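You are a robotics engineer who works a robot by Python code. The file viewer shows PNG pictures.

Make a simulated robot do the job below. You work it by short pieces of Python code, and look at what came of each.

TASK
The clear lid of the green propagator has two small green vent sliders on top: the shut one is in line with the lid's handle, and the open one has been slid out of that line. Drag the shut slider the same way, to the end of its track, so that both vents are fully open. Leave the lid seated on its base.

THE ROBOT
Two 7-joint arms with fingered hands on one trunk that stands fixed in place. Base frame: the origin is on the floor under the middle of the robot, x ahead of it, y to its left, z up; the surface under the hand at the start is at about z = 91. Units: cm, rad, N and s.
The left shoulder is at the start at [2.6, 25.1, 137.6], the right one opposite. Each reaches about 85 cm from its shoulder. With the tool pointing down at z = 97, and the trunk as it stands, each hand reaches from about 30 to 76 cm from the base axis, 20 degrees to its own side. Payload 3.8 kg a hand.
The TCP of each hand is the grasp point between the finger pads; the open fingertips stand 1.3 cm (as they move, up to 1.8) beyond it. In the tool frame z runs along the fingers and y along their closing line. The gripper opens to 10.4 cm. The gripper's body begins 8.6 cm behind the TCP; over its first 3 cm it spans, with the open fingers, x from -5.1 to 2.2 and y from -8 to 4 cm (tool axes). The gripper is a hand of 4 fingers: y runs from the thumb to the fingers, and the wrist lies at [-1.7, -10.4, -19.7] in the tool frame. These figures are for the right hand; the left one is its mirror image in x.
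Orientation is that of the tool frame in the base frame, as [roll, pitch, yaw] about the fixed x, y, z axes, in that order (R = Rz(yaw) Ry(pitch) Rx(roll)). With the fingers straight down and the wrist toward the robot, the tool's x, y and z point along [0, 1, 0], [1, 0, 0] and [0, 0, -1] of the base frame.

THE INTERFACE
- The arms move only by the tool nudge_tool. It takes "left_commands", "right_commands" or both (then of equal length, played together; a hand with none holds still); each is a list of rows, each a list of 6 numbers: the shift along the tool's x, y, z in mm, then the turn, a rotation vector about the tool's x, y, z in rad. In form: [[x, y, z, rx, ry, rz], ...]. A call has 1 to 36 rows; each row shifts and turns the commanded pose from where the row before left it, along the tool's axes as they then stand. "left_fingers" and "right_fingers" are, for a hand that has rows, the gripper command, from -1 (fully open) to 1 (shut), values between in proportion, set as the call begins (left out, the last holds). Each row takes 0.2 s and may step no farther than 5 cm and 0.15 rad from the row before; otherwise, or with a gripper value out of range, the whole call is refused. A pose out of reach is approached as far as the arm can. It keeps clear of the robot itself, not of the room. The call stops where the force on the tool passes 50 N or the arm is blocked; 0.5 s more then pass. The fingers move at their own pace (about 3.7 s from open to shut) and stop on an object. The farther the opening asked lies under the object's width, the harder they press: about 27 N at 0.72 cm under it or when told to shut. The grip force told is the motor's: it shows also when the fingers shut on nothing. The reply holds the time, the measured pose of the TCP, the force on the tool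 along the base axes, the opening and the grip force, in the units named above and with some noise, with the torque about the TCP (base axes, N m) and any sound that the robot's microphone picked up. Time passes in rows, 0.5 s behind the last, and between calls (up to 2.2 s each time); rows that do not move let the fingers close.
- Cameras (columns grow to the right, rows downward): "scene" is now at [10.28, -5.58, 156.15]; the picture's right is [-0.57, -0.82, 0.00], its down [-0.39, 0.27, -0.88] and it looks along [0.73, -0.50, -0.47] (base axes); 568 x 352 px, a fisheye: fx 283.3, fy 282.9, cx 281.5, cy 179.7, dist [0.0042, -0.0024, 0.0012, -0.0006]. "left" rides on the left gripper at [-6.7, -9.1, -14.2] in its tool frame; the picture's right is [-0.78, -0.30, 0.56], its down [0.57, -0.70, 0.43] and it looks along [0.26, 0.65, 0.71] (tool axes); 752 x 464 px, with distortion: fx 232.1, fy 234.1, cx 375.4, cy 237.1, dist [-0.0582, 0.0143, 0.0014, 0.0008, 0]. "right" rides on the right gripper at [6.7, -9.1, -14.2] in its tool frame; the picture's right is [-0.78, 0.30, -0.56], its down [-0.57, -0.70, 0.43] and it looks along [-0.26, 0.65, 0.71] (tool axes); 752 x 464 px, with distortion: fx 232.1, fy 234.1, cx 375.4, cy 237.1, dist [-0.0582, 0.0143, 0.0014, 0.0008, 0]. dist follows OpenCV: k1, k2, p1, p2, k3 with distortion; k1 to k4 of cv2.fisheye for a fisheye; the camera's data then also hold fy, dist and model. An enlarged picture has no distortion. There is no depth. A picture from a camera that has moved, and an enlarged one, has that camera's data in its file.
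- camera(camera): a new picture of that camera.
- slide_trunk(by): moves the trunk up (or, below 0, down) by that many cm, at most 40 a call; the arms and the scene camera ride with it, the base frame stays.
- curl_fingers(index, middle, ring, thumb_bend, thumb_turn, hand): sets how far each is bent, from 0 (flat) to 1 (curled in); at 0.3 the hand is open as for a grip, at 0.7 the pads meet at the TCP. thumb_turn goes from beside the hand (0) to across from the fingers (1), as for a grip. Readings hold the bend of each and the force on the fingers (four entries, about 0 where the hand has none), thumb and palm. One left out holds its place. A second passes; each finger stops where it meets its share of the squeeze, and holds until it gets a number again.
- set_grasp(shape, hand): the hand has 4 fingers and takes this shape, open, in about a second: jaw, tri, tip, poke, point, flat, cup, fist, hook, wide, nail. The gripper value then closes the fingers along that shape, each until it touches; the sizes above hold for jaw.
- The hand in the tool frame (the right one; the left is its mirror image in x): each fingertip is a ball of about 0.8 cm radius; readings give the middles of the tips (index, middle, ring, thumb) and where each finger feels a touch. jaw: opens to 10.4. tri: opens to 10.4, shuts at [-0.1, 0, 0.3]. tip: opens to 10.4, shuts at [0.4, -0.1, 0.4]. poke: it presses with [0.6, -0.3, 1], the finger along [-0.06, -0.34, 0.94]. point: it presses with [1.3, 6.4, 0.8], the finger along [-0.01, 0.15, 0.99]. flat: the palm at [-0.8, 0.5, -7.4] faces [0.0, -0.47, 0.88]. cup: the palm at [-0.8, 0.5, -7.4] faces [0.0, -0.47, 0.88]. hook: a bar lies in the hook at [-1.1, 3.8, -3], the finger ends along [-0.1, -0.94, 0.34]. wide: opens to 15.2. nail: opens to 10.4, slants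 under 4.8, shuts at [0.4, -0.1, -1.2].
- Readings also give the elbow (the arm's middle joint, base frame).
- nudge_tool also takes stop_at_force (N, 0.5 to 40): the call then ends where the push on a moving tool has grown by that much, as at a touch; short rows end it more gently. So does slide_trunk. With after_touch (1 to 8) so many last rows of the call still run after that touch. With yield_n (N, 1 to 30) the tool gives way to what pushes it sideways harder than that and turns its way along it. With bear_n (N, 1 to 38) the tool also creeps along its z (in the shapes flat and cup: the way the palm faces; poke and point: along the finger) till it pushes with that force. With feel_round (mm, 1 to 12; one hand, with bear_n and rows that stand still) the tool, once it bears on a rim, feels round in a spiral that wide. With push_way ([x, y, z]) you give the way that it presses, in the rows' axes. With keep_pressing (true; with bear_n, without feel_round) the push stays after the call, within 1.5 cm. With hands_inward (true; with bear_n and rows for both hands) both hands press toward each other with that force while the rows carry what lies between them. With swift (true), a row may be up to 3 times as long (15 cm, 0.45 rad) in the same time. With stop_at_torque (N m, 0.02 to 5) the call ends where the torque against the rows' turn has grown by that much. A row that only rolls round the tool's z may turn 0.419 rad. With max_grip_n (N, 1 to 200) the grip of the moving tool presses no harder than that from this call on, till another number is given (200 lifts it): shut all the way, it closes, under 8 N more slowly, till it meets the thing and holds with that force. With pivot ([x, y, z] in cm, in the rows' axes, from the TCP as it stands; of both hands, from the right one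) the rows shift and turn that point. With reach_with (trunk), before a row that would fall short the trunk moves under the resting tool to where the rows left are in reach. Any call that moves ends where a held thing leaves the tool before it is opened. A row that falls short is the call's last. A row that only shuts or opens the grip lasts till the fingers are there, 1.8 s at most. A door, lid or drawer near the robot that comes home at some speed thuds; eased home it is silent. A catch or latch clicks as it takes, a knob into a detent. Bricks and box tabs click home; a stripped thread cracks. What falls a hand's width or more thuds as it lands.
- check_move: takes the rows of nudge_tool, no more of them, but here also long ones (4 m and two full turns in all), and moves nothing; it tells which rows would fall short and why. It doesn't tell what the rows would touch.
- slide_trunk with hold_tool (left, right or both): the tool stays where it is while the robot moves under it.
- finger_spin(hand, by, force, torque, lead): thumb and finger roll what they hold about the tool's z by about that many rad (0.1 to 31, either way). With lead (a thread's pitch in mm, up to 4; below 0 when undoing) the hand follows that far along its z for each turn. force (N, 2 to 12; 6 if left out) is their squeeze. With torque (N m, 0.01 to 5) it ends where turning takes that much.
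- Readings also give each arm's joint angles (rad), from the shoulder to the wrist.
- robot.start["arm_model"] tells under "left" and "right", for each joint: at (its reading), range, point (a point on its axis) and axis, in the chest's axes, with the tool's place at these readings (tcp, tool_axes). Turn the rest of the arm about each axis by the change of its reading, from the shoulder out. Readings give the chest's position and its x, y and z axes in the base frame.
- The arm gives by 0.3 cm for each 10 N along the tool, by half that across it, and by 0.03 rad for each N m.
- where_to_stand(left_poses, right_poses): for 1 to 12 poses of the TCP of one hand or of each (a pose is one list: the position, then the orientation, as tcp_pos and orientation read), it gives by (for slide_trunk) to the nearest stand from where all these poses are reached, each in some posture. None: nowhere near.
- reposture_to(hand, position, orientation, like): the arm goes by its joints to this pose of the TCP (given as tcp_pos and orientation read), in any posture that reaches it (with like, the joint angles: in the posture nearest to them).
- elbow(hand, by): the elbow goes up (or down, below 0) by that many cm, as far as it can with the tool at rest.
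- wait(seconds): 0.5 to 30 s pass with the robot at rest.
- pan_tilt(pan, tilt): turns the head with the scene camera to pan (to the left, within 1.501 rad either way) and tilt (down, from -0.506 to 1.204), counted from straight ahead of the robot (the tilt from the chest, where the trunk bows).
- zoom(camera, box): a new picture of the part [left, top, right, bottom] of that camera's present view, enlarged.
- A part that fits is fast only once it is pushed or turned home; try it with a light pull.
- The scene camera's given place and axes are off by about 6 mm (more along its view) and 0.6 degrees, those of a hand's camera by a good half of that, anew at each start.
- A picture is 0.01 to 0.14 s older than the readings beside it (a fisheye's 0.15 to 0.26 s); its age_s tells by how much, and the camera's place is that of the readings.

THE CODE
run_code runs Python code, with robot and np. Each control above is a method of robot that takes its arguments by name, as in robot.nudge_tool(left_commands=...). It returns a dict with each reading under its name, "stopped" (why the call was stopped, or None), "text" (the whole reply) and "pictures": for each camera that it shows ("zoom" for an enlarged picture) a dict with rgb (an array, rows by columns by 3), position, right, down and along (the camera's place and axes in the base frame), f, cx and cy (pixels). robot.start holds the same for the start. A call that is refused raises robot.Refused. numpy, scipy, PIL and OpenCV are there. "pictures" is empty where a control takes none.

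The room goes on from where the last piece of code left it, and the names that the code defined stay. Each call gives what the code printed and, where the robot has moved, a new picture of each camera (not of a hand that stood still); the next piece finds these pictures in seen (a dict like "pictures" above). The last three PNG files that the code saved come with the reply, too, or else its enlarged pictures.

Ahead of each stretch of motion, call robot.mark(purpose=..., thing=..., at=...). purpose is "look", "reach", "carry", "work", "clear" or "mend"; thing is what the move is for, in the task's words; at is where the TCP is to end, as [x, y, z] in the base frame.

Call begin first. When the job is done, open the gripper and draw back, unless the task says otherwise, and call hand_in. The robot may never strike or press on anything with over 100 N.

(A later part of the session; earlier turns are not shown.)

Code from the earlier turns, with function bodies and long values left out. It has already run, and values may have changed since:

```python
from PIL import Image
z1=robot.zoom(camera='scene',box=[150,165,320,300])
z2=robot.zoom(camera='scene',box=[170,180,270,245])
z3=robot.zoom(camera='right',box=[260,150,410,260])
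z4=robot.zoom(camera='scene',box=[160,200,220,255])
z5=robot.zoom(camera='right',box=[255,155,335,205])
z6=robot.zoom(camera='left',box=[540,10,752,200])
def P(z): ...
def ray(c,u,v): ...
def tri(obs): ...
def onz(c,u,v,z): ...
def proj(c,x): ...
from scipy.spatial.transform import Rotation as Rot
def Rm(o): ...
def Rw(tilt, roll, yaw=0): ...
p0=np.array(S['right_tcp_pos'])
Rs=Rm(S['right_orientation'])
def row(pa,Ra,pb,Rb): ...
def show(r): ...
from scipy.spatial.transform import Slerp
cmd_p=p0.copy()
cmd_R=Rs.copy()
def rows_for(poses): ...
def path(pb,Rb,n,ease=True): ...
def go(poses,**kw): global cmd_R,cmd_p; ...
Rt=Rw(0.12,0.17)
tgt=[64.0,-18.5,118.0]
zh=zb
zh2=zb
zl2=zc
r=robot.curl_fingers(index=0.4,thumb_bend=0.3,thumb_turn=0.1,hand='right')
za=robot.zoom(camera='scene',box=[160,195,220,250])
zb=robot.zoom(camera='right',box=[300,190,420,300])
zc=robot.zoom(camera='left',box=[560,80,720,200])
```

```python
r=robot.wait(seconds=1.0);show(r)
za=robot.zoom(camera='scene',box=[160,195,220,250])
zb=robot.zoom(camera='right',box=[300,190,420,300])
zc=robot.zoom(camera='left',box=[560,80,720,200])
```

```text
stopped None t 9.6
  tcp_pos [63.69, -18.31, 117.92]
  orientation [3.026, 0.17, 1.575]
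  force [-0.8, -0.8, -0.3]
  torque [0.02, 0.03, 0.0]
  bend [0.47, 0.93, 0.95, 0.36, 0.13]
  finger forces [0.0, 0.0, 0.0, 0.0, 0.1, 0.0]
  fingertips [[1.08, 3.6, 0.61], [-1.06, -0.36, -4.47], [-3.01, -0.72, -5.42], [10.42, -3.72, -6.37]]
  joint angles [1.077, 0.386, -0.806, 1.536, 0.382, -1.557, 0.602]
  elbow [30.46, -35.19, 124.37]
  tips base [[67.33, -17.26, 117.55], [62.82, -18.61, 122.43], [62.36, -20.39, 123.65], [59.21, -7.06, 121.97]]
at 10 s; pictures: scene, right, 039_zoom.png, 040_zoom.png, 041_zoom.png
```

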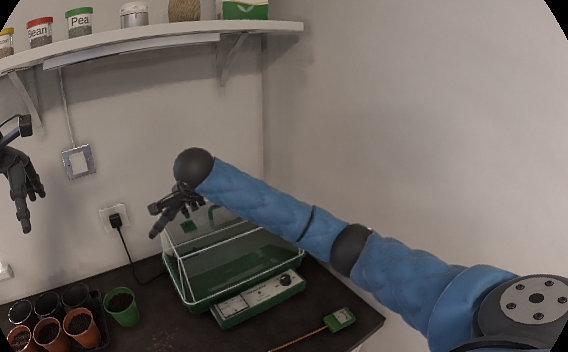

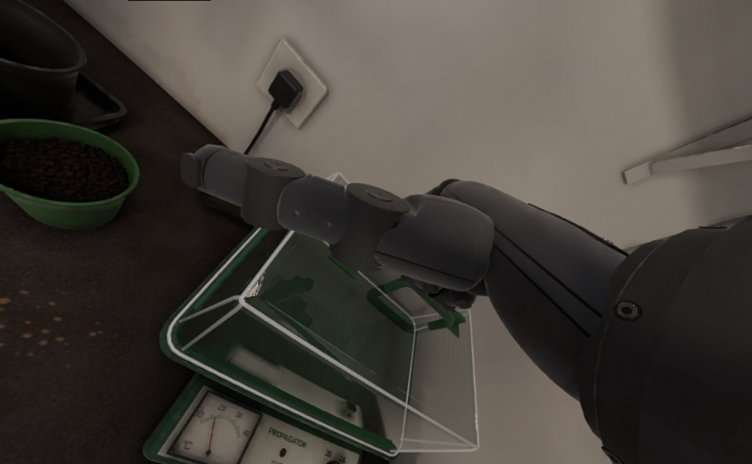

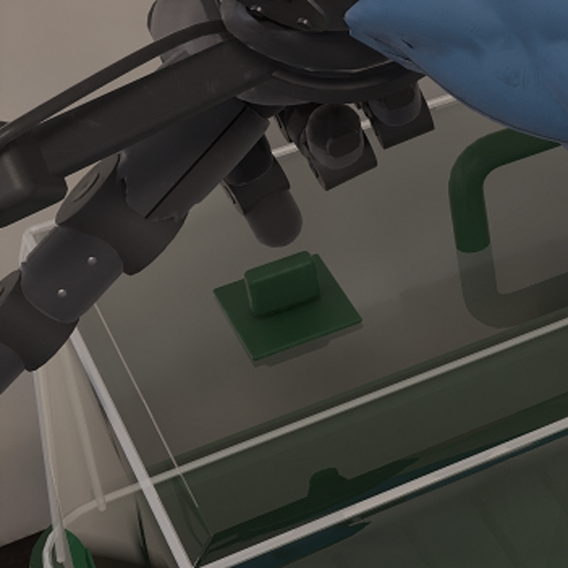

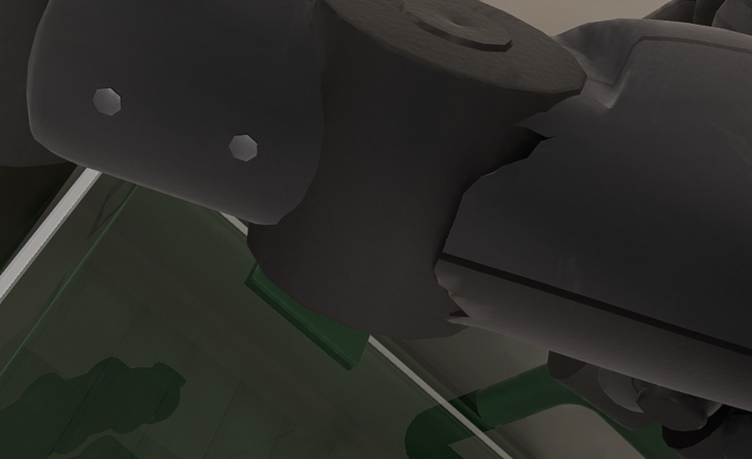

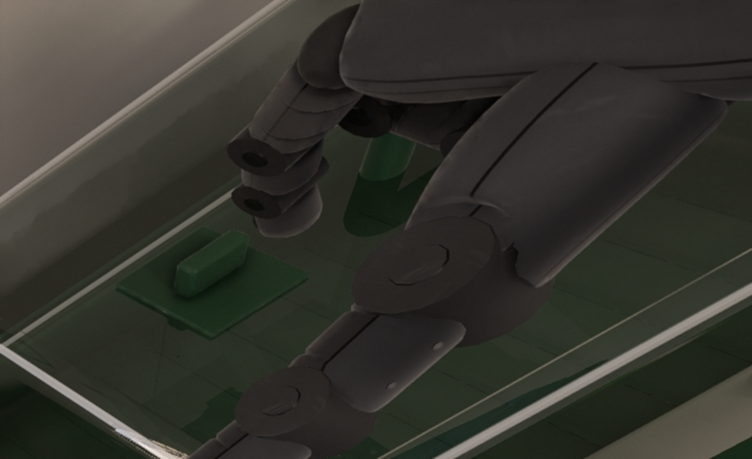

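```python
tip=np.array([67.33,-17.26,117.55])
print(proj(P(za),tip),proj(P(zc),tip))
print('right cam two views')
print(tri([(P(z5),324,110),(P(zh2),312,165)]))
print(tri([(P(z5),191,233),(P(zh2),250,279)]))
print(tri([(P(z5),362,354),(P(zh2),355,365)]))
print('tip by scene+left',tri([(P(za),275,218),(P(zc),285,205)]))
print('A FL by scene+left',tri([(P(za),253,358),(P(zc),212,333)]))
print('A BL',tri([(P(za),213,289),(P(zc),117,286)]))
print('A FR',tri([(P(za),362,320),(P(zc),308,274)]))
from scipy.optimize import least_squares
obs={
'BL':[('s',P(z4),213,248),('r',P(z5),324,110),('l',P(z6),280,351),('r',P(zh2),312,165),('l',P(zl2),152,253),('s',P(za),213,289)],
'FL':[('s',P(z4),253,317),('r',P(z5),191,233),('l',P(z6),340,381),('r',P(zh2),250,279),('l',P(zl2),266,311),('s',P(za),253,358)],
'FR':[('s',P(z4),361,279),('r',P(z5),362,354),('l',P(z6),402,345),('r',P(zh2),355,365),('l',P(zl2),383,238),('s',P(za),362,320)],
'BR':[('s',P(z4),318,213),('r',P(z5),481,226),('l',P(zl2),258,180)],
'knobtop':[('s',P(z4),279,223),('r',P(z5),367,176),('l',P(zl2),268,208)],
'hL':[('s',P(z2),247,314),('r',P(z3),326,227),('l',P(z6),448,282)],
'hR':[('s',P(z2),411,256),('r',P(z3),494,349),('l',P(z6),623,166)],
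'B BL':[('s',P(z2),417,179),('l',P(z6),566,91)],
'B FL':[('s',P(z2),453,213),('l',P(z6),664,97),('r',P(z3),571,359)],
'B FR':[('s',P(z2),510,194),('l',P(z6),737,47),('r',P(z3),629,399)],
'lid BL':[('s',P(z1),59,219),('l',P(z6),142,346),('r',P(zh),313,43)],
'lid FL':[('s',P(z1),124,351),('r',P(zh),32,406)],
}
def adj(c,e):
    B=np.array([c['right'],c['down'],c['along']]).T
    B2=B@Rot.from_rotvec(e[3:]).as_matrix()
    d=dict(c);d['position']=c['position']+B@e[:3];d['right'],d['down'],d['along']=B2.T
    return d
def fit(obs,known=[]):
    names=list(obs);x0=np.concatenate([np.zeros(18)]+[tri([o[1:] for o in obs[n]])[0] for n in names])
    ci={'s':0,'r':6,'l':12}
    sig=np.array([.4,.4,.7,.007,.007,.007]+[.25,.25,.35,.004,.004,.004]*2)
    def f(x):
        res=list(x[:18]/sig)
        for i,n in enumerate(names):
            X=x[18+3*i:21+3*i]
            for k,c,u,v in obs[n]:
                dist=(X-c['position'])@c['along']
                res+=list((proj(adj(c,x[ci[k]:ci[k]+6]),X)-[u,v])/c['f']*dist/0.08)
        for k,c,u,v,X in known:
            dist=(X-c['position'])@c['along']
            res+=list((proj(adj(c,x[ci[k]:ci[k]+6]),X)-[u,v])/c['f']*dist/0.08)
        return np.array(res)
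    s=least_squares(f,x0)
    cov=np.linalg.inv(s.jac.T@s.jac);sd=np.sqrt(np.diag(cov))
    print('cost',s.cost,len(s.fun),s.x[:18].round(3))
    out={}
    for i,n in enumerate(names):
        out[n]=s.x[18+3*i:21+3*i];print(n,out[n].round(2),sd[18+3*i:21+3*i].round(2))
    return out,{k:s.x[j:j+6] for k,j in ci.items()}
G,E=fit(obs)
print(proj(adj(P(za),E['s']),tip),proj(adj(P(zc),E['l']),tip))
za=robot.zoom(camera='scene',box=[160,195,220,250])
zc=robot.zoom(camera='left',box=[570,110,660,180])
```

```text
[276.72038433 225.00554637] [300.51864352 204.72862624]
right cam two views
(array([ 71.78, -16.41, 112.43]), [0.09, 0.09])
(array([ 67.46, -16.39, 112.36]), [0.09, 0.09])
(array([ 67.44, -19.91, 112.43]), [0.11, 0.11])
tip by scene+left (array([ 67.8 , -17.29, 117.41]), [0.1, 0.1])
A FL by scene+left (array([ 67.79, -15.72, 112.5 ]), [0.21, 0.21])
A BL (array([ 71.89, -15.63, 112.58]), [0.29, 0.29])
A FR (array([ 67.83, -19.26, 112.37]), [0.24, 0.24])
cost 22.328291499176096 104 [ 0.072  0.059 -0.388 -0.002  0.003 -0.002 -0.226 -0.189 -0.028  0.003
 -0.002  0.005  0.09  -0.114 -0.442  0.003  0.002 -0.003]
BL [ 71.83 -15.96 112.47] [0.26 0.21 0.22]
FL [ 67.56 -15.97 112.46] [0.24 0.21 0.21]
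FR [ 67.53 -19.49 112.45] [0.24 0.21 0.21]
BR [ 71.78 -19.53 112.58] [0.26 0.22 0.22]
knobtop [ 69.69 -17.75 114.15] [0.25 0.21 0.22]
hL [ 69.7  -24.14 112.06] [0.25 0.22 0.22]
hR [ 69.81 -33.26 112.  ] [0.27 0.25 0.23]
B BL [ 75.95 -36.78 112.46] [0.31 0.3  0.27]
B FL [ 71.49 -36.7  112.71] [0.28 0.26 0.24]
B FR [ 71.75 -40.38 112.5 ] [0.29 0.28 0.25]
lid BL [ 79.4  -11.71 111.89] [0.36 0.22 0.29]
lid FL [ 59.72 -11.81 112.  ] [0.27 0.2  0.3 ]
[270.40255812 216.94951705] [279.61454672 220.56079591]
at 10 s; pictures: 043_zoom.png, 044_zoom.png
```

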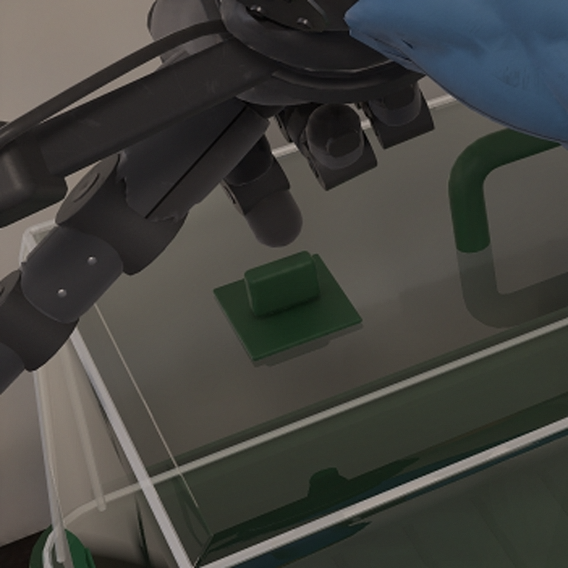

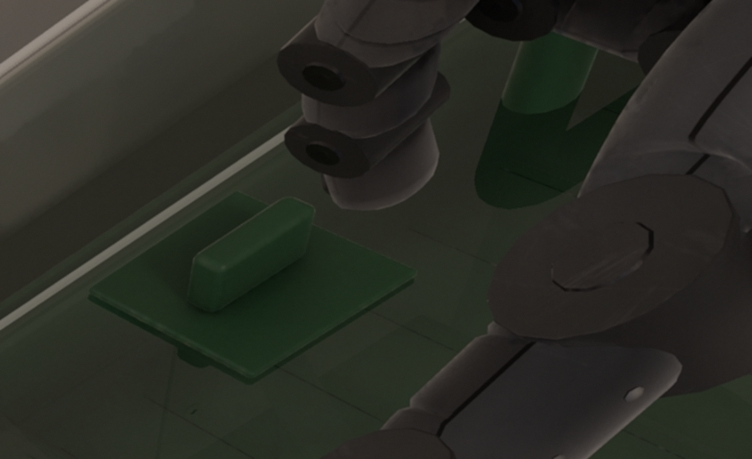

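```python
d=np.array([67.1,-17.8,113.65])-tip
robot.mark(purpose='reach',thing='shut vent slider',at=list((np.array(r['right_tcp_pos'])+d).round(1)))
r=go(path(cmd_p+d,cmd_R,9),stop_at_force=3)
za=robot.zoom(camera='scene',box=[165,200,215,250])
zc=robot.zoom(camera='left',box=[560,115,650,185])
def tipof(r): return np.array(r['right_tcp_pos'])+Rm(r['right_orientation'])@np.array(r['right_fingertips'][0])
tip=tipof(r)
print(proj(adj(P(za),E['s']),tip),proj(adj(P(zc),E['l']),tip))
```

```text
stopped None t 12.0
  tcp_pos [63.46, -18.89, 114.02]
  orientation [3.026, 0.17, 1.575]
  force [0.4, -0.6, 0.2]
  torque [-0.02, 0.01, 0.02]
  bend [0.4, 0.93, 0.95, 0.35, 0.1]
  finger forces [0.0, 0.0, 0.0, 0.0, 0.0, 0.0]
  fingertips [[1.09, 4.6, 0.5], [-1.06, -0.36, -4.47], [-3.01, -0.72, -5.42], [10.43, -3.68, -6.59]]
  joint angles [1.0, 0.407, -0.819, 1.541, 0.344, -1.487, 0.62]
  elbow [29.08, -35.84, 122.57]
  tips base [[68.08, -17.79, 113.87], [62.59, -19.19, 118.53], [62.13, -20.97, 119.75], [59.0, -7.59, 118.29]]
  >> right joints allow a turn about the tool's z of: [1.745, -1.745]
[294.33858025 275.7592966 ] [387.83869974 242.65074693]
at 12 s; pictures: scene, right, 046_zoom.png, 047_zoom.png
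```

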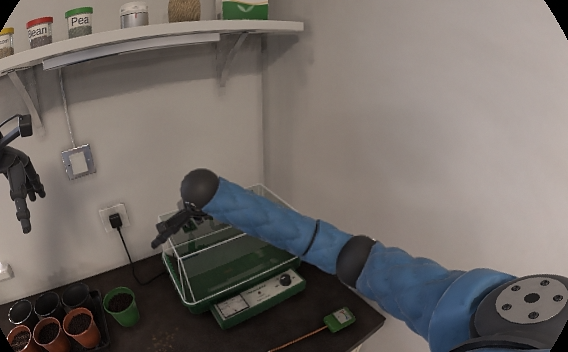

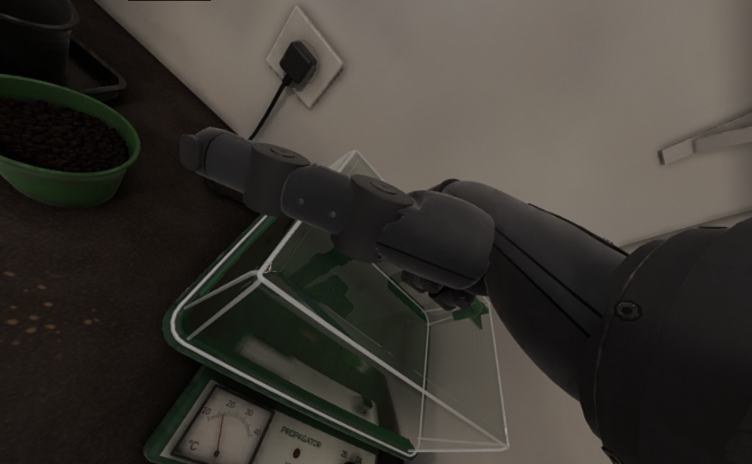

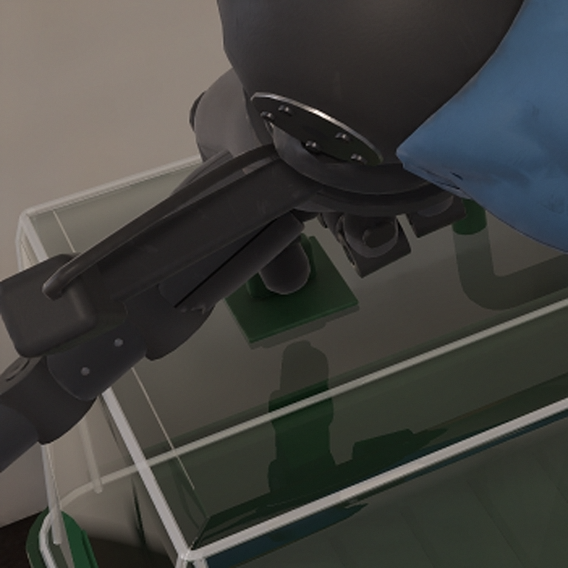

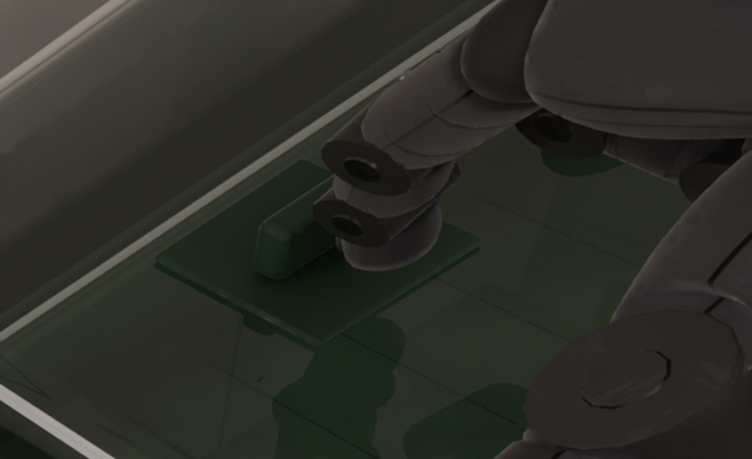

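```python
robot.mark(purpose='work',thing='shut vent slider',at=[66.5,-18.9,113.7])
offs=[(0.1,-0.15),(0.25,-0.28),(0.45,-0.3),(0.7,-0.3),(1.0,-0.3),(1.3,-0.3),(1.6,-0.3),(1.9,-0.3),(2.2,-0.3),(2.5,-0.3),(2.8,-0.3),(3.0,-0.3)]
r=go([(cmd_p+np.array([a,0,b]),cmd_R) for a,b in offs],stop_at_force=6)
za=robot.zoom(camera='scene',box=[150,165,320,320])
zc=robot.zoom(camera='left',box=[560,115,650,185])
zd=robot.zoom(camera='left',box=[490,10,752,300])
tip=tipof(r)
print(proj(adj(P(zc),E['l']),tip))
for dx in (0,1,2,3,4): print(dx,proj(adj(P(zc),E['l']),G['BL']+[dx,0,0]).round(),proj(adj(P(zc),E['l']),G['FL']+[dx,0,0]).round())
```

```text
stopped None t 14.9
  tcp_pos [66.59, -18.93, 113.69]
  orientation [3.026, 0.17, 1.575]
  force [-1.2, 0.6, -0.6]
  torque [0.0, 0.04, 0.0]
  bend [0.4, 0.93, 0.95, 0.35, 0.1]
  finger forces [0.5, 0.0, 0.0, 0.0, 0.1, 0.1]
  fingertips [[1.15, 4.57, 0.44], [-1.06, -0.36, -4.47], [-3.01, -0.72, -5.42], [10.43, -3.68, -6.59]]
  joint angles [1.047, 0.353, -0.819, 1.379, 0.346, -1.403, 0.572]
  elbow [30.24, -34.23, 123.47]
  tips base [[71.18, -17.76, 113.58], [65.72, -19.23, 118.2], [65.26, -21.01, 119.42], [62.13, -7.63, 117.96]]
  >> right joints allow a turn about the tool's z of: [1.396, -1.396]
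[258.13150958 192.42668066]
0 [154. 263.] [315. 349.]
1 [120. 244.] [275. 327.]
2 [ 87. 227.] [237. 307.]
3 [ 55. 210.] [200. 287.]
4 [ 25. 193.] [164. 268.]
at 15 s; pictures: scene, right, 050_zoom.png, 051_zoom.png, 052_zoom.png
```

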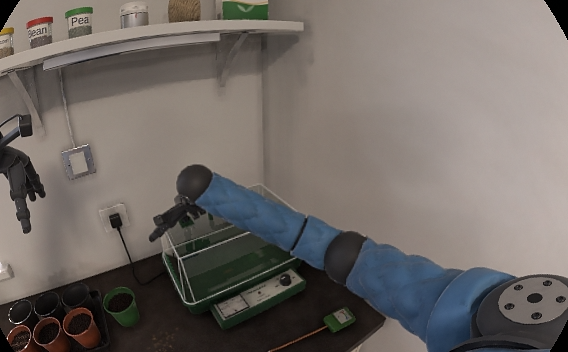

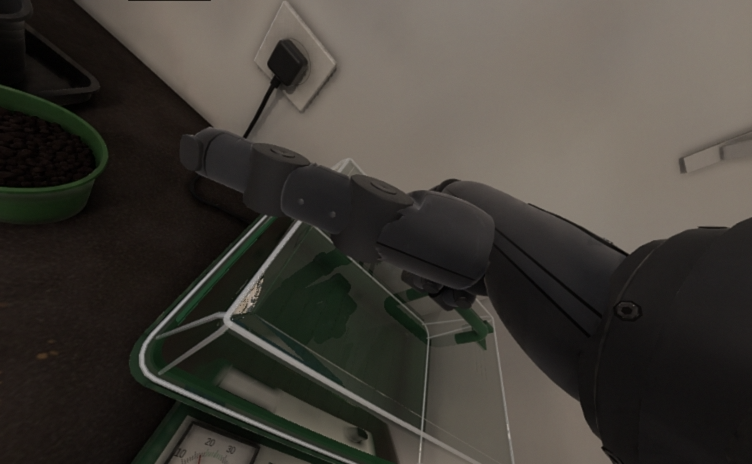

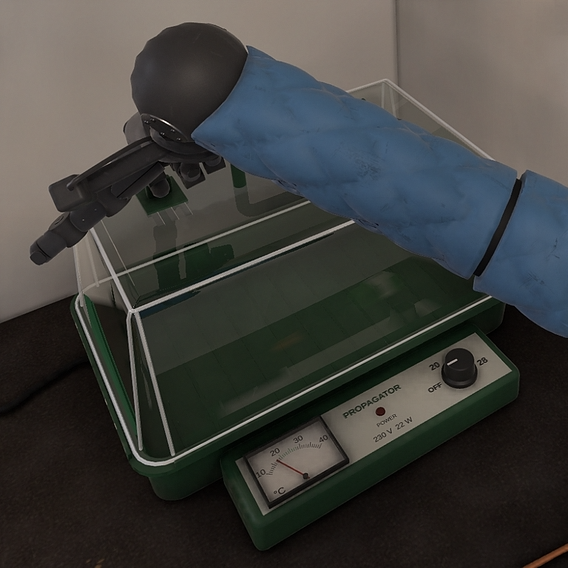

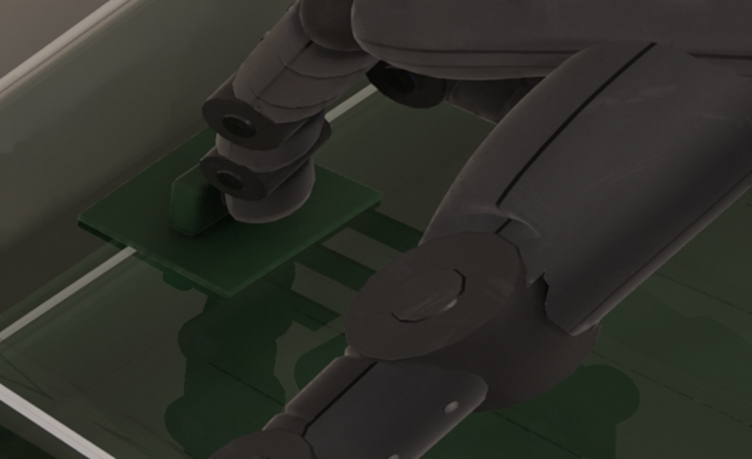

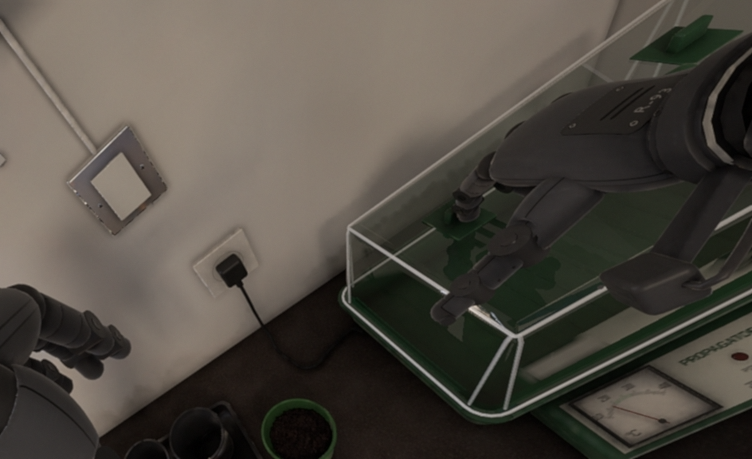

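```python
robot.mark(purpose='work',thing='shut vent slider',at=[68.5,-18.9,113.7])
offs=np.cumsum([0.2,0.3,0.3,0.3,0.2,0.15,0.1,0.1,0.07,0.07,0.06,0.05])
r=go([(cmd_p+np.array([a,0,0]),cmd_R) for a in offs],stop_at_force=3)
za=robot.zoom(camera='scene',box=[150,165,320,320])
zc=robot.zoom(camera='left',box=[550,110,640,180])
zd=robot.zoom(camera='left',box=[490,10,752,300])
tip=tipof(r)
print(proj(adj(P(zc),E['l']),tip))
for dx in (3,3.5,4,4.5): print(dx,proj(adj(P(zc),E['l']),G['BL']+[dx,0,0]).round(),proj(adj(P(zc),E['l']),G['FL']+[dx,0,0]).round(),proj(adj(P(zc),E['l']),G['FR']+[dx,0,0]).round())
```

```text
stopped None t 17.8
  tcp_pos [68.41, -18.9, 113.74]
  orientation [3.024, 0.17, 1.575]
  force [-2.5, 0.1, 0.2]
  torque [-0.03, -0.01, -0.02]
  bend [0.41, 0.93, 0.95, 0.35, 0.1]
  finger forces [1.5, 0.0, 0.1, 0.1, 0.0, 0.0]
  fingertips [[1.1, 4.63, 0.39], [-1.06, -0.36, -4.47], [-3.01, -0.72, -5.42], [10.43, -3.68, -6.59]]
  joint angles [1.082, 0.314, -0.819, 1.269, 0.346, -1.353, 0.543]
  elbow [30.9, -32.97, 124.1]
  tips base [[73.05, -17.77, 113.71], [67.53, -19.2, 118.25], [67.07, -20.98, 119.47], [63.93, -7.6, 118.0]]
  >> right joints allow a turn about the tool's z of: [1.222, -1.222]
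[253.74513212 186.57588782]
3 [120. 241.] [264. 317.] [416. 220.]
3.5 [105. 232.] [246. 308.] [396. 212.]
4 [ 89. 224.] [228. 298.] [376. 203.]
4.5 [ 75. 216.] [211. 289.] [357. 194.]
at 18 s; pictures: scene, right, 055_zoom.png, 056_zoom.png, 057_zoom.png
```

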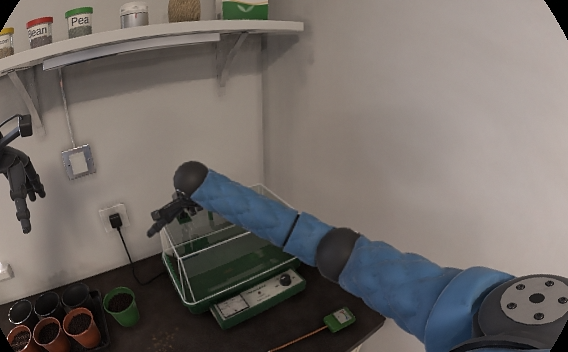

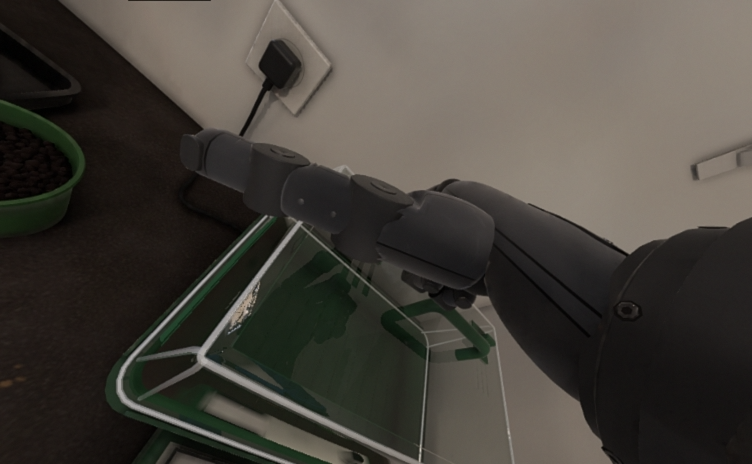

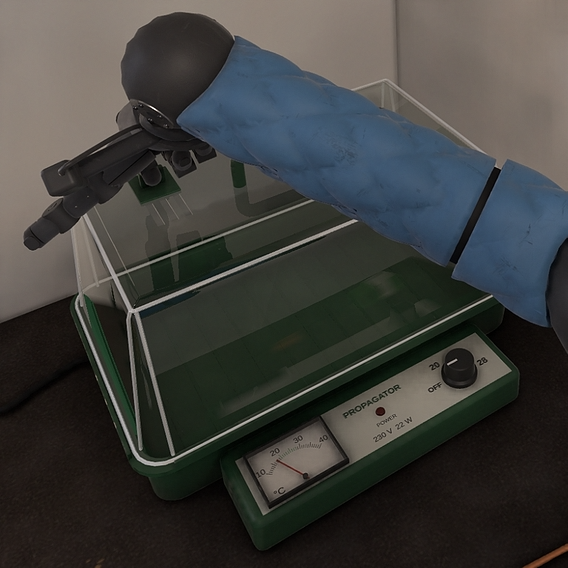

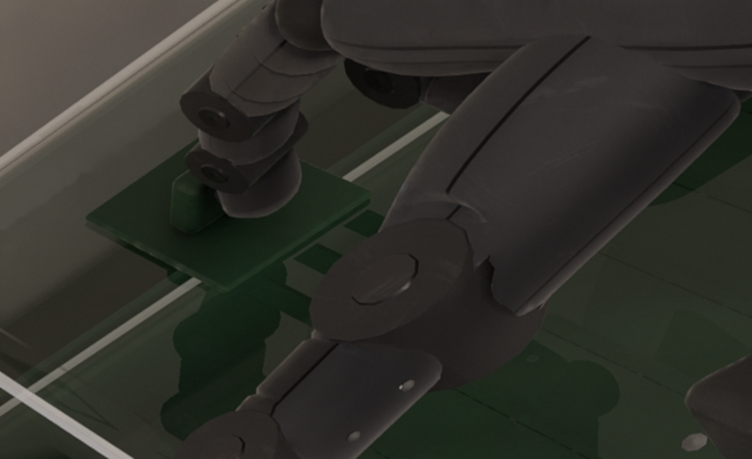

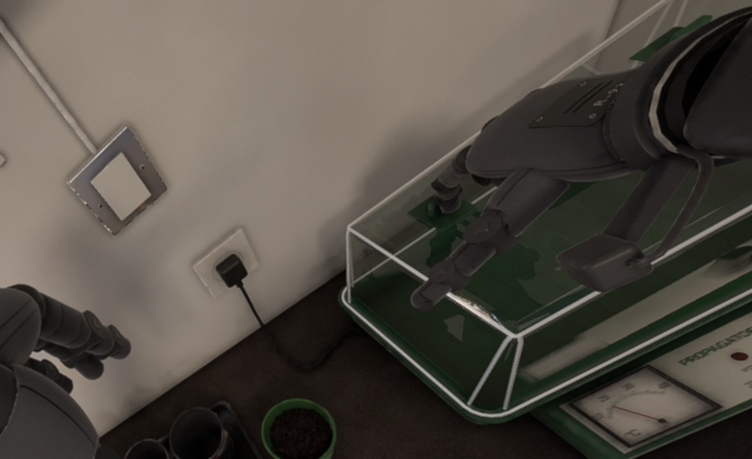

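```python
zc_prev=zc
zs=robot.zoom(camera='scene',box=[165,200,215,250])
c2=adj(P(z2),E['s']);c1=adj(P(z1),E['s'])
for n,uv in {'A FL':(95,393),'A FR':(171,365),'A BL':(66,346),'B FL':(453,212),'B FR':(510,193),'B BL':(417,179)}.items(): print(n,onz(c2,*uv,112.47))
for uv in [(59,219),(384,115),(495,200),(124,351)]: print(onz(c1,*uv,112.0))
for dx in (3.5,4,4.5): print(dx,proj(adj(P(zs),E['s']),G['FL']+[dx,0,0]).round(1),proj(adj(P(zs),E['s']),G['FR']+[dx,0,0]).round(1))
Image.fromarray(P(z2)['rgb']).crop((400,140,560,280)).resize((960,840),Image.BICUBIC).point(lambda v:min(255,v*2)).save('b.png')
Image.fromarray(P(zs)['rgb']).crop((160,160,400,370)).resize((960,840),Image.BICUBIC).point(lambda v:min(255,v*2)).save('a.png')
```

```text
A FL [ 67.51 -16.   112.47]
A FR [ 67.54 -19.55 112.47]
A BL [ 71.75 -15.93 112.47]
B FL [ 71.81 -36.85 112.47]
B FR [ 71.76 -40.43 112.47]
B BL [ 76.03 -36.84 112.47]
[ 79.23 -11.68 112.  ]
[ 79.39 -45.44 112.  ]
[ 59.66 -45.57 112.  ]
[ 59.73 -11.83 112.  ]
3.5 [216.8 283.2] [321.7 247.7]
4 [212.3 275.5] [316.8 240.4]
4.5 [207.9 267.9] [311.9 233.1]
at 18 s; pictures: b.png, a.png
```

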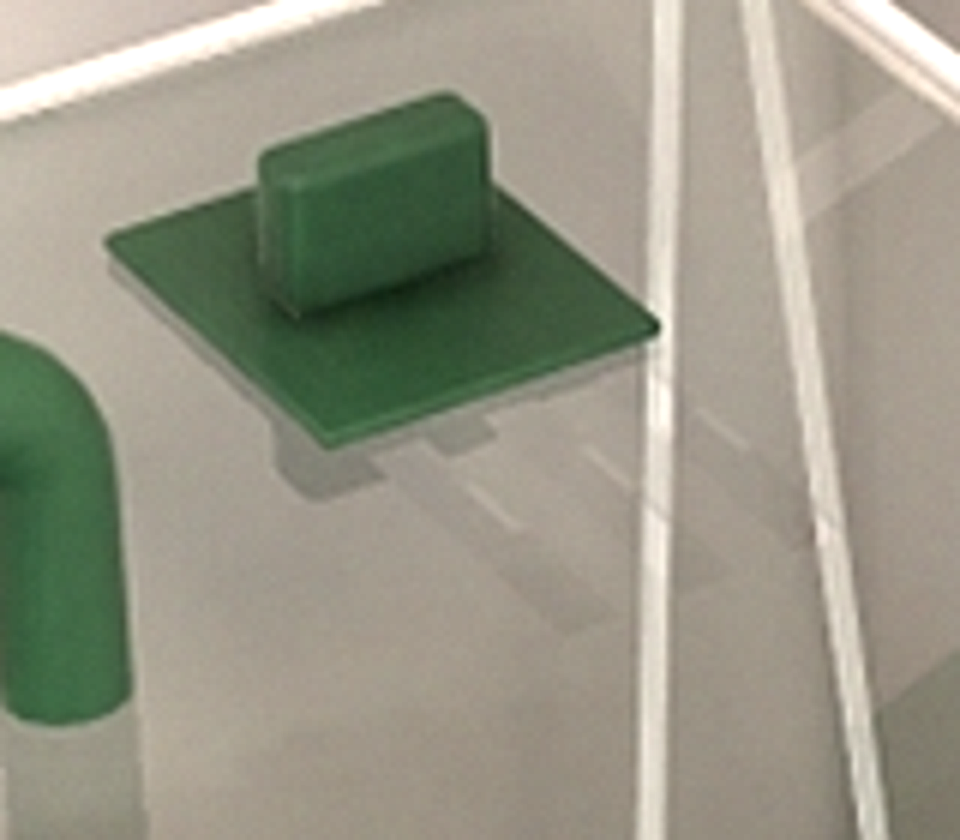

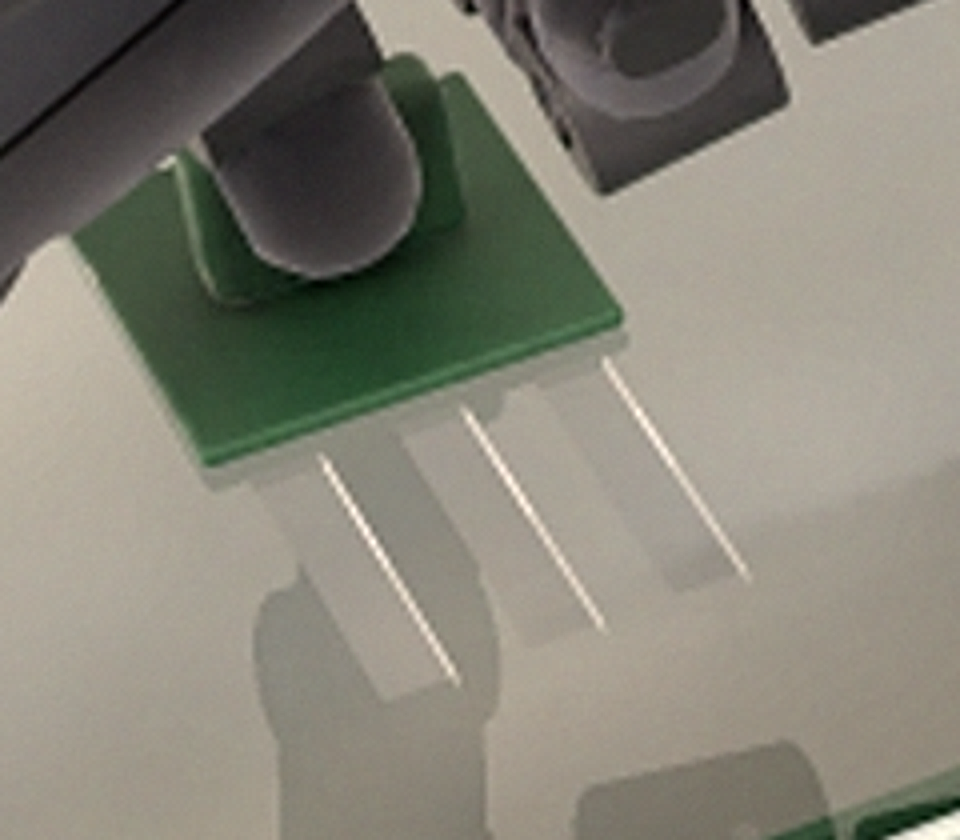

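```python
robot.mark(purpose='work',thing='shut vent slider',at=[68.6,-18.9,113.7])
offs=np.cumsum([0.05,0.05,0.05,0.03])
r=go([(cmd_p+np.array([a,0,0]),cmd_R) for a in offs],stop_at_force=3)
zs2=robot.zoom(camera='scene',box=[165,200,215,250])
za=robot.zoom(camera='scene',box=[150,165,320,320])
zc=robot.zoom(camera='left',box=[550,110,640,180])
Image.fromarray(P(zs2)['rgb']).crop((160,160,400,370)).resize((960,840),Image.BICUBIC).point(lambda v:min(255,v*2)).save('a2.png')
Image.fromarray(P(za)['rgb']).save('s.png');Image.fromarray(P(zc)['rgb']).save('l.png')
```

```text
stopped None t 19.1
  tcp_pos [68.64, -18.91, 113.83]
  orientation [3.024, 0.17, 1.575]
  force [-0.3, -0.5, 0.2]
  torque [-0.01, 0.0, 0.02]
  bend [0.41, 0.93, 0.95, 0.35, 0.1]
  finger forces [0.2, 0.1, 0.0, 0.0, 0.0, 0.0]
  fingertips [[1.12, 4.44, 0.49], [-1.06, -0.36, -4.47], [-3.01, -0.72, -5.42], [10.43, -3.68, -6.59]]
  joint angles [1.087, 0.311, -0.819, 1.255, 0.346, -1.344, 0.538]
  elbow [30.95, -32.87, 124.29]
  tips base [[73.1, -17.78, 113.67], [67.76, -19.21, 118.34], [67.3, -20.99, 119.56], [64.16, -7.61, 118.09]]
  >> right joints allow a turn about the tool's z of: [1.222, -1.222]
at 19 s; pictures: scene, a2.png, s.png, l.png
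```

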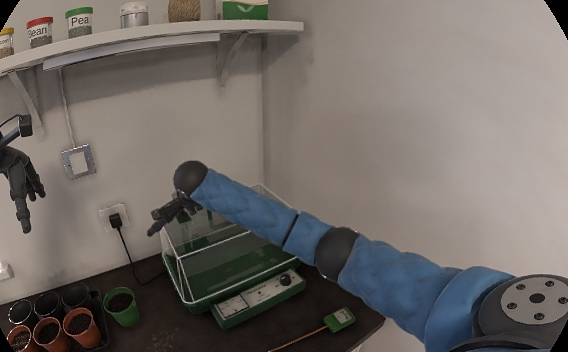

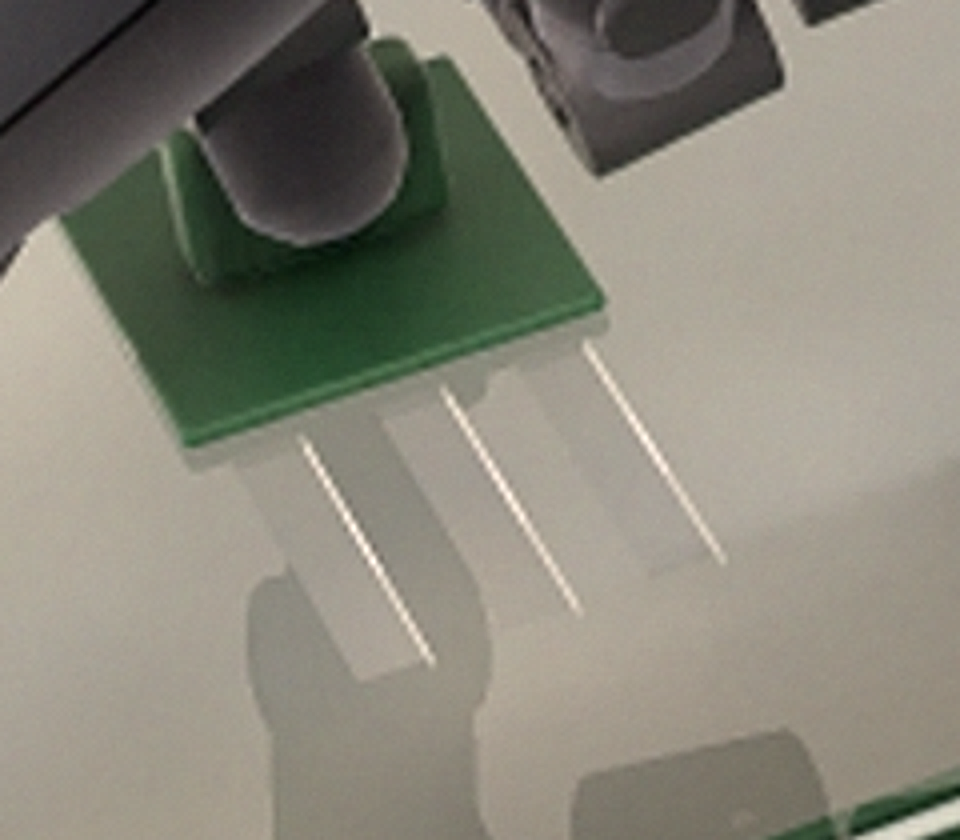

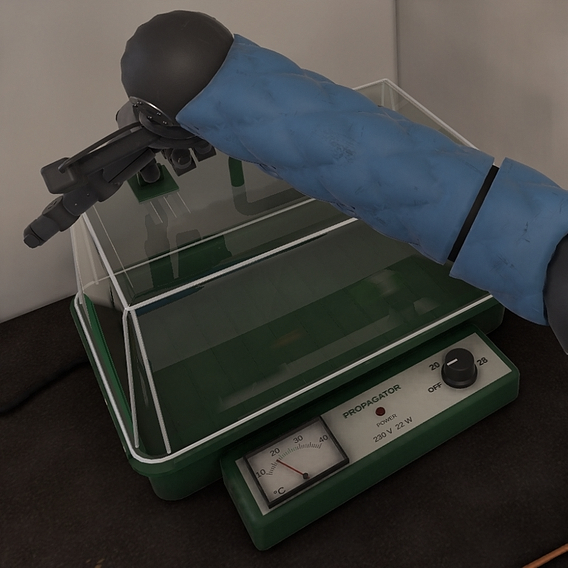

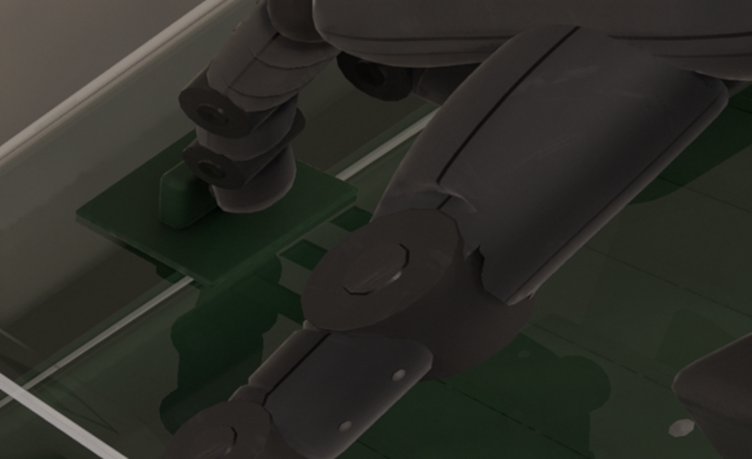

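```python
q1=robot.zoom(camera='scene',box=[155,245,225,320])
q2=robot.zoom(camera='left',box=[500,170,640,290])
q3=robot.zoom(camera='right',box=[90,200,300,450])
```

```text
at 19 s; pictures: 065_zoom.png, 066_zoom.png, 067_zoom.png
```

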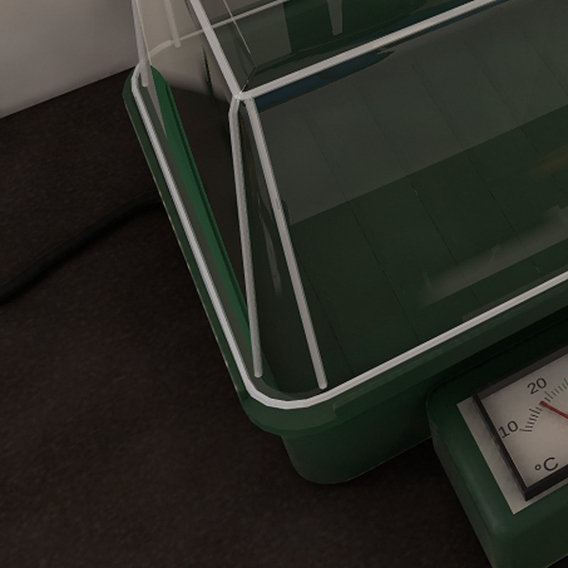

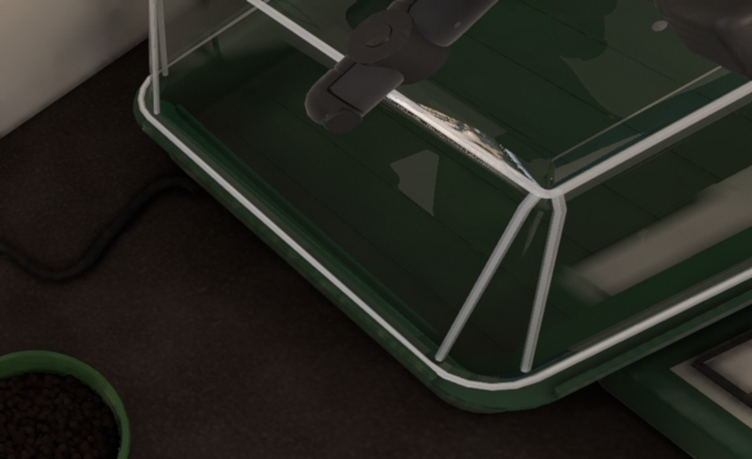

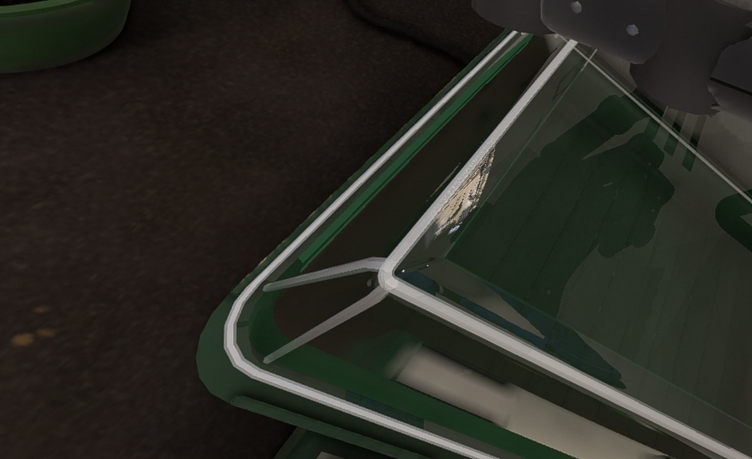

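```python
end=np.array([53.0,-29.0,128.5])
robot.mark(purpose='clear',thing='vent slider',at=list(end))
a=cmd_p.copy();b=a+[-3.5,0,3.5];c=a+[-7,0,13]
poses=[]
n=12
for i in range(1,n+1):
    s=i/n;s=3*s*s-2*s**3
    poses.append(((1-s)**3*a+3*s*(1-s)**2*b+3*s*s*(1-s)*c+s**3*end,cmd_R))
r=go(poses)
f1=robot.zoom(camera='scene',box=[150,165,320,300])
f2=robot.zoom(camera='scene',box=[170,180,270,245])
f3=robot.zoom(camera='left',box=[540,10,752,200])
```

```text
stopped None t 22.4
  tcp_pos [52.79, -29.03, 128.61]
  orientation [3.024, 0.17, 1.575]
  force [-1.3, 0.9, 0.2]
  torque [-0.01, 0.02, 0.0]
  bend [0.4, 0.93, 0.95, 0.35, 0.1]
  finger forces [0.0, 0.1, 0.0, 0.1, 0.1, 0.1]
  fingertips [[1.06, 4.65, 0.51], [-1.06, -0.36, -4.47], [-3.01, -0.72, -5.42], [10.43, -3.68, -6.59]]
  joint angles [1.101, 0.752, -0.602, 2.009, 0.714, -1.845, 0.6]
  elbow [25.46, -45.93, 128.33]
  tips base [[57.46, -27.96, 128.47], [51.91, -29.33, 133.12], [51.45, -31.11, 134.34], [48.31, -17.73, 132.87]]
  >> right joints allow a turn about the tool's z of: [2.443, -3.316]
at 22 s; pictures: scene, right, 069_zoom.png, 070_zoom.png, 071_zoom.png
```

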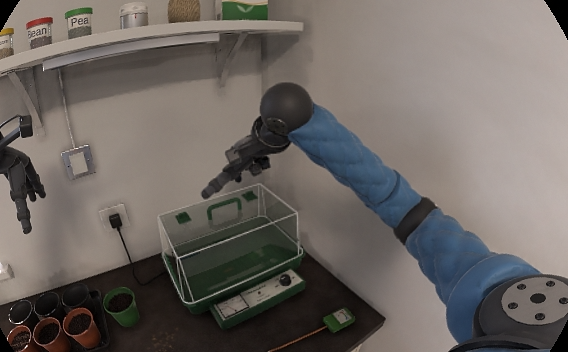

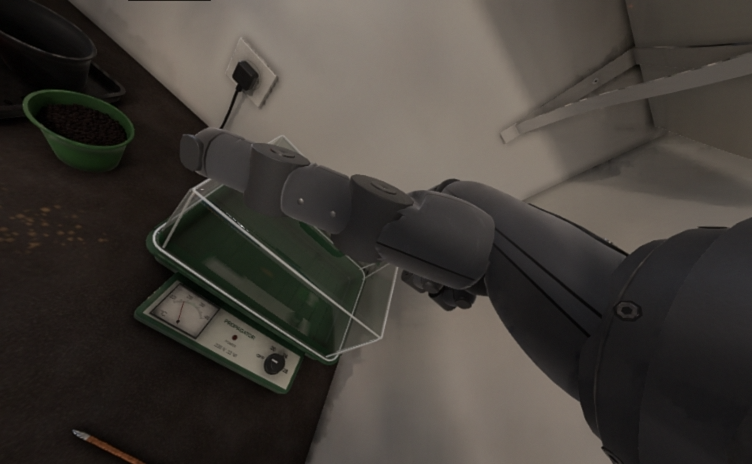

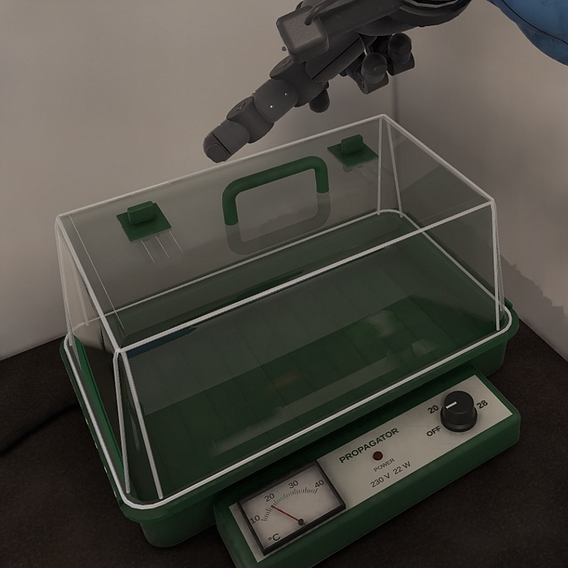

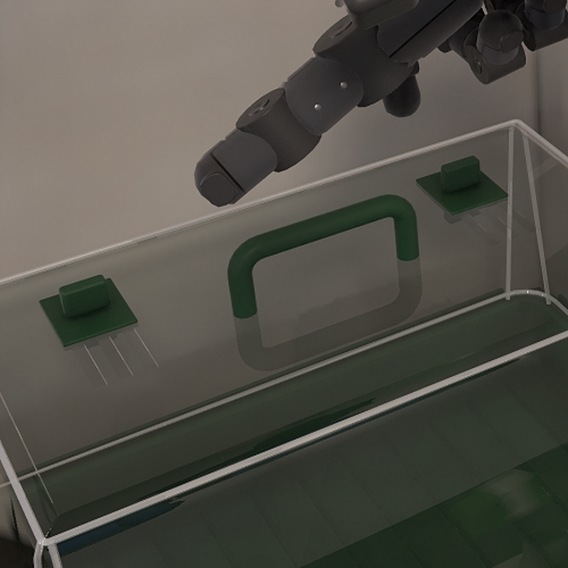

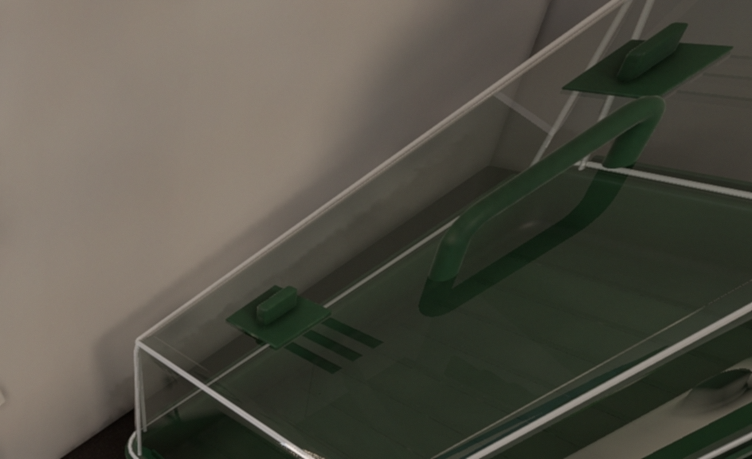

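```python
c2=adj(P(f2),E['s']);c1=adj(P(f1),E['s'])
L=[onz(c1,*uv,112.0) for uv in [(58,218),(384,115),(493,200),(120,350)]];print(L)
mid=np.mean(L,0);ax=(L[0]+L[3]-L[1]-L[2]);ax/=np.linalg.norm(ax);nx=np.array([ax[1],-ax[0],0])
for n,uvs in {'A':[(39,300),(137,319)],'B':[(416,179),(508,193)]}.items():
    cc=np.mean([onz(c2,*uv,112.47) for uv in uvs],0);print(n,cc,(cc-mid)@nx)
print('handle',[(onz(c2,*uv,112.03)-mid)@nx for uv in [(244,312),(408,255)]])
robot.mark(purpose='clear',thing='vent slider',at=[52.8,-29.0,128.6])
r=robot.set_grasp(shape='jaw',hand='right');show(r)
```

```text
[array([ 79.55, -11.66, 112.  ]), array([ 79.49, -45.51, 112.  ]), array([ 59.84, -45.49, 112.  ]), array([ 60.06, -11.63, 112.  ])]
A [ 74.2   -17.685 112.47 ] 4.419939316689693
B [ 74.035 -38.625 112.47 ] 4.341532809415116
handle [np.float64(0.48674890271734705), np.float64(0.43421501427869635)]
stopped None t 23.4
  tcp_pos [52.81, -29.01, 128.59]
  orientation [3.024, 0.17, 1.577]
  force [0.5, 0.0, 0.5]
  torque [0.03, -0.03, -0.02]
  bend [0.3, 0.34, 0.33, 0.3, 0.96]
  finger forces [0.0, 0.1, 0.1, 0.0, 0.1, 0.0]
  fingertips [[1.27, 5.79, 0.3], [-1.18, 5.34, 0.52], [-3.42, 5.51, 0.14], [0.3, -6.01, 0.08]]
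  joint angles [1.101, 0.752, -0.602, 2.009, 0.714, -1.843, 0.599]
  elbow [25.46, -45.93, 128.33]
  tips base [[58.59, -27.66, 128.75], [58.18, -30.12, 128.9], [58.32, -32.26, 129.67], [46.85, -28.88, 127.77]]
at 23 s; pictures: scene, right
```

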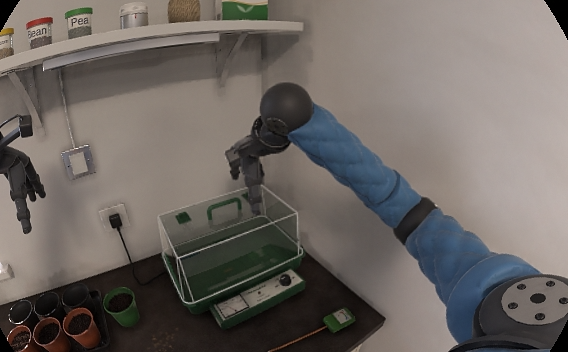

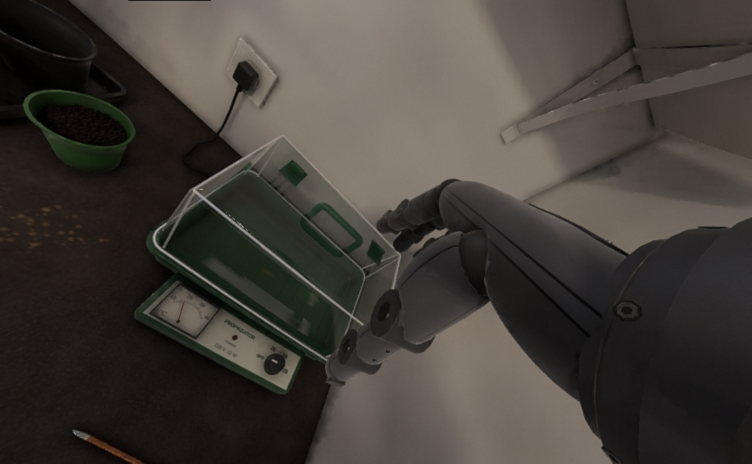

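Request:
hand_in()

```text
Handed in.
```

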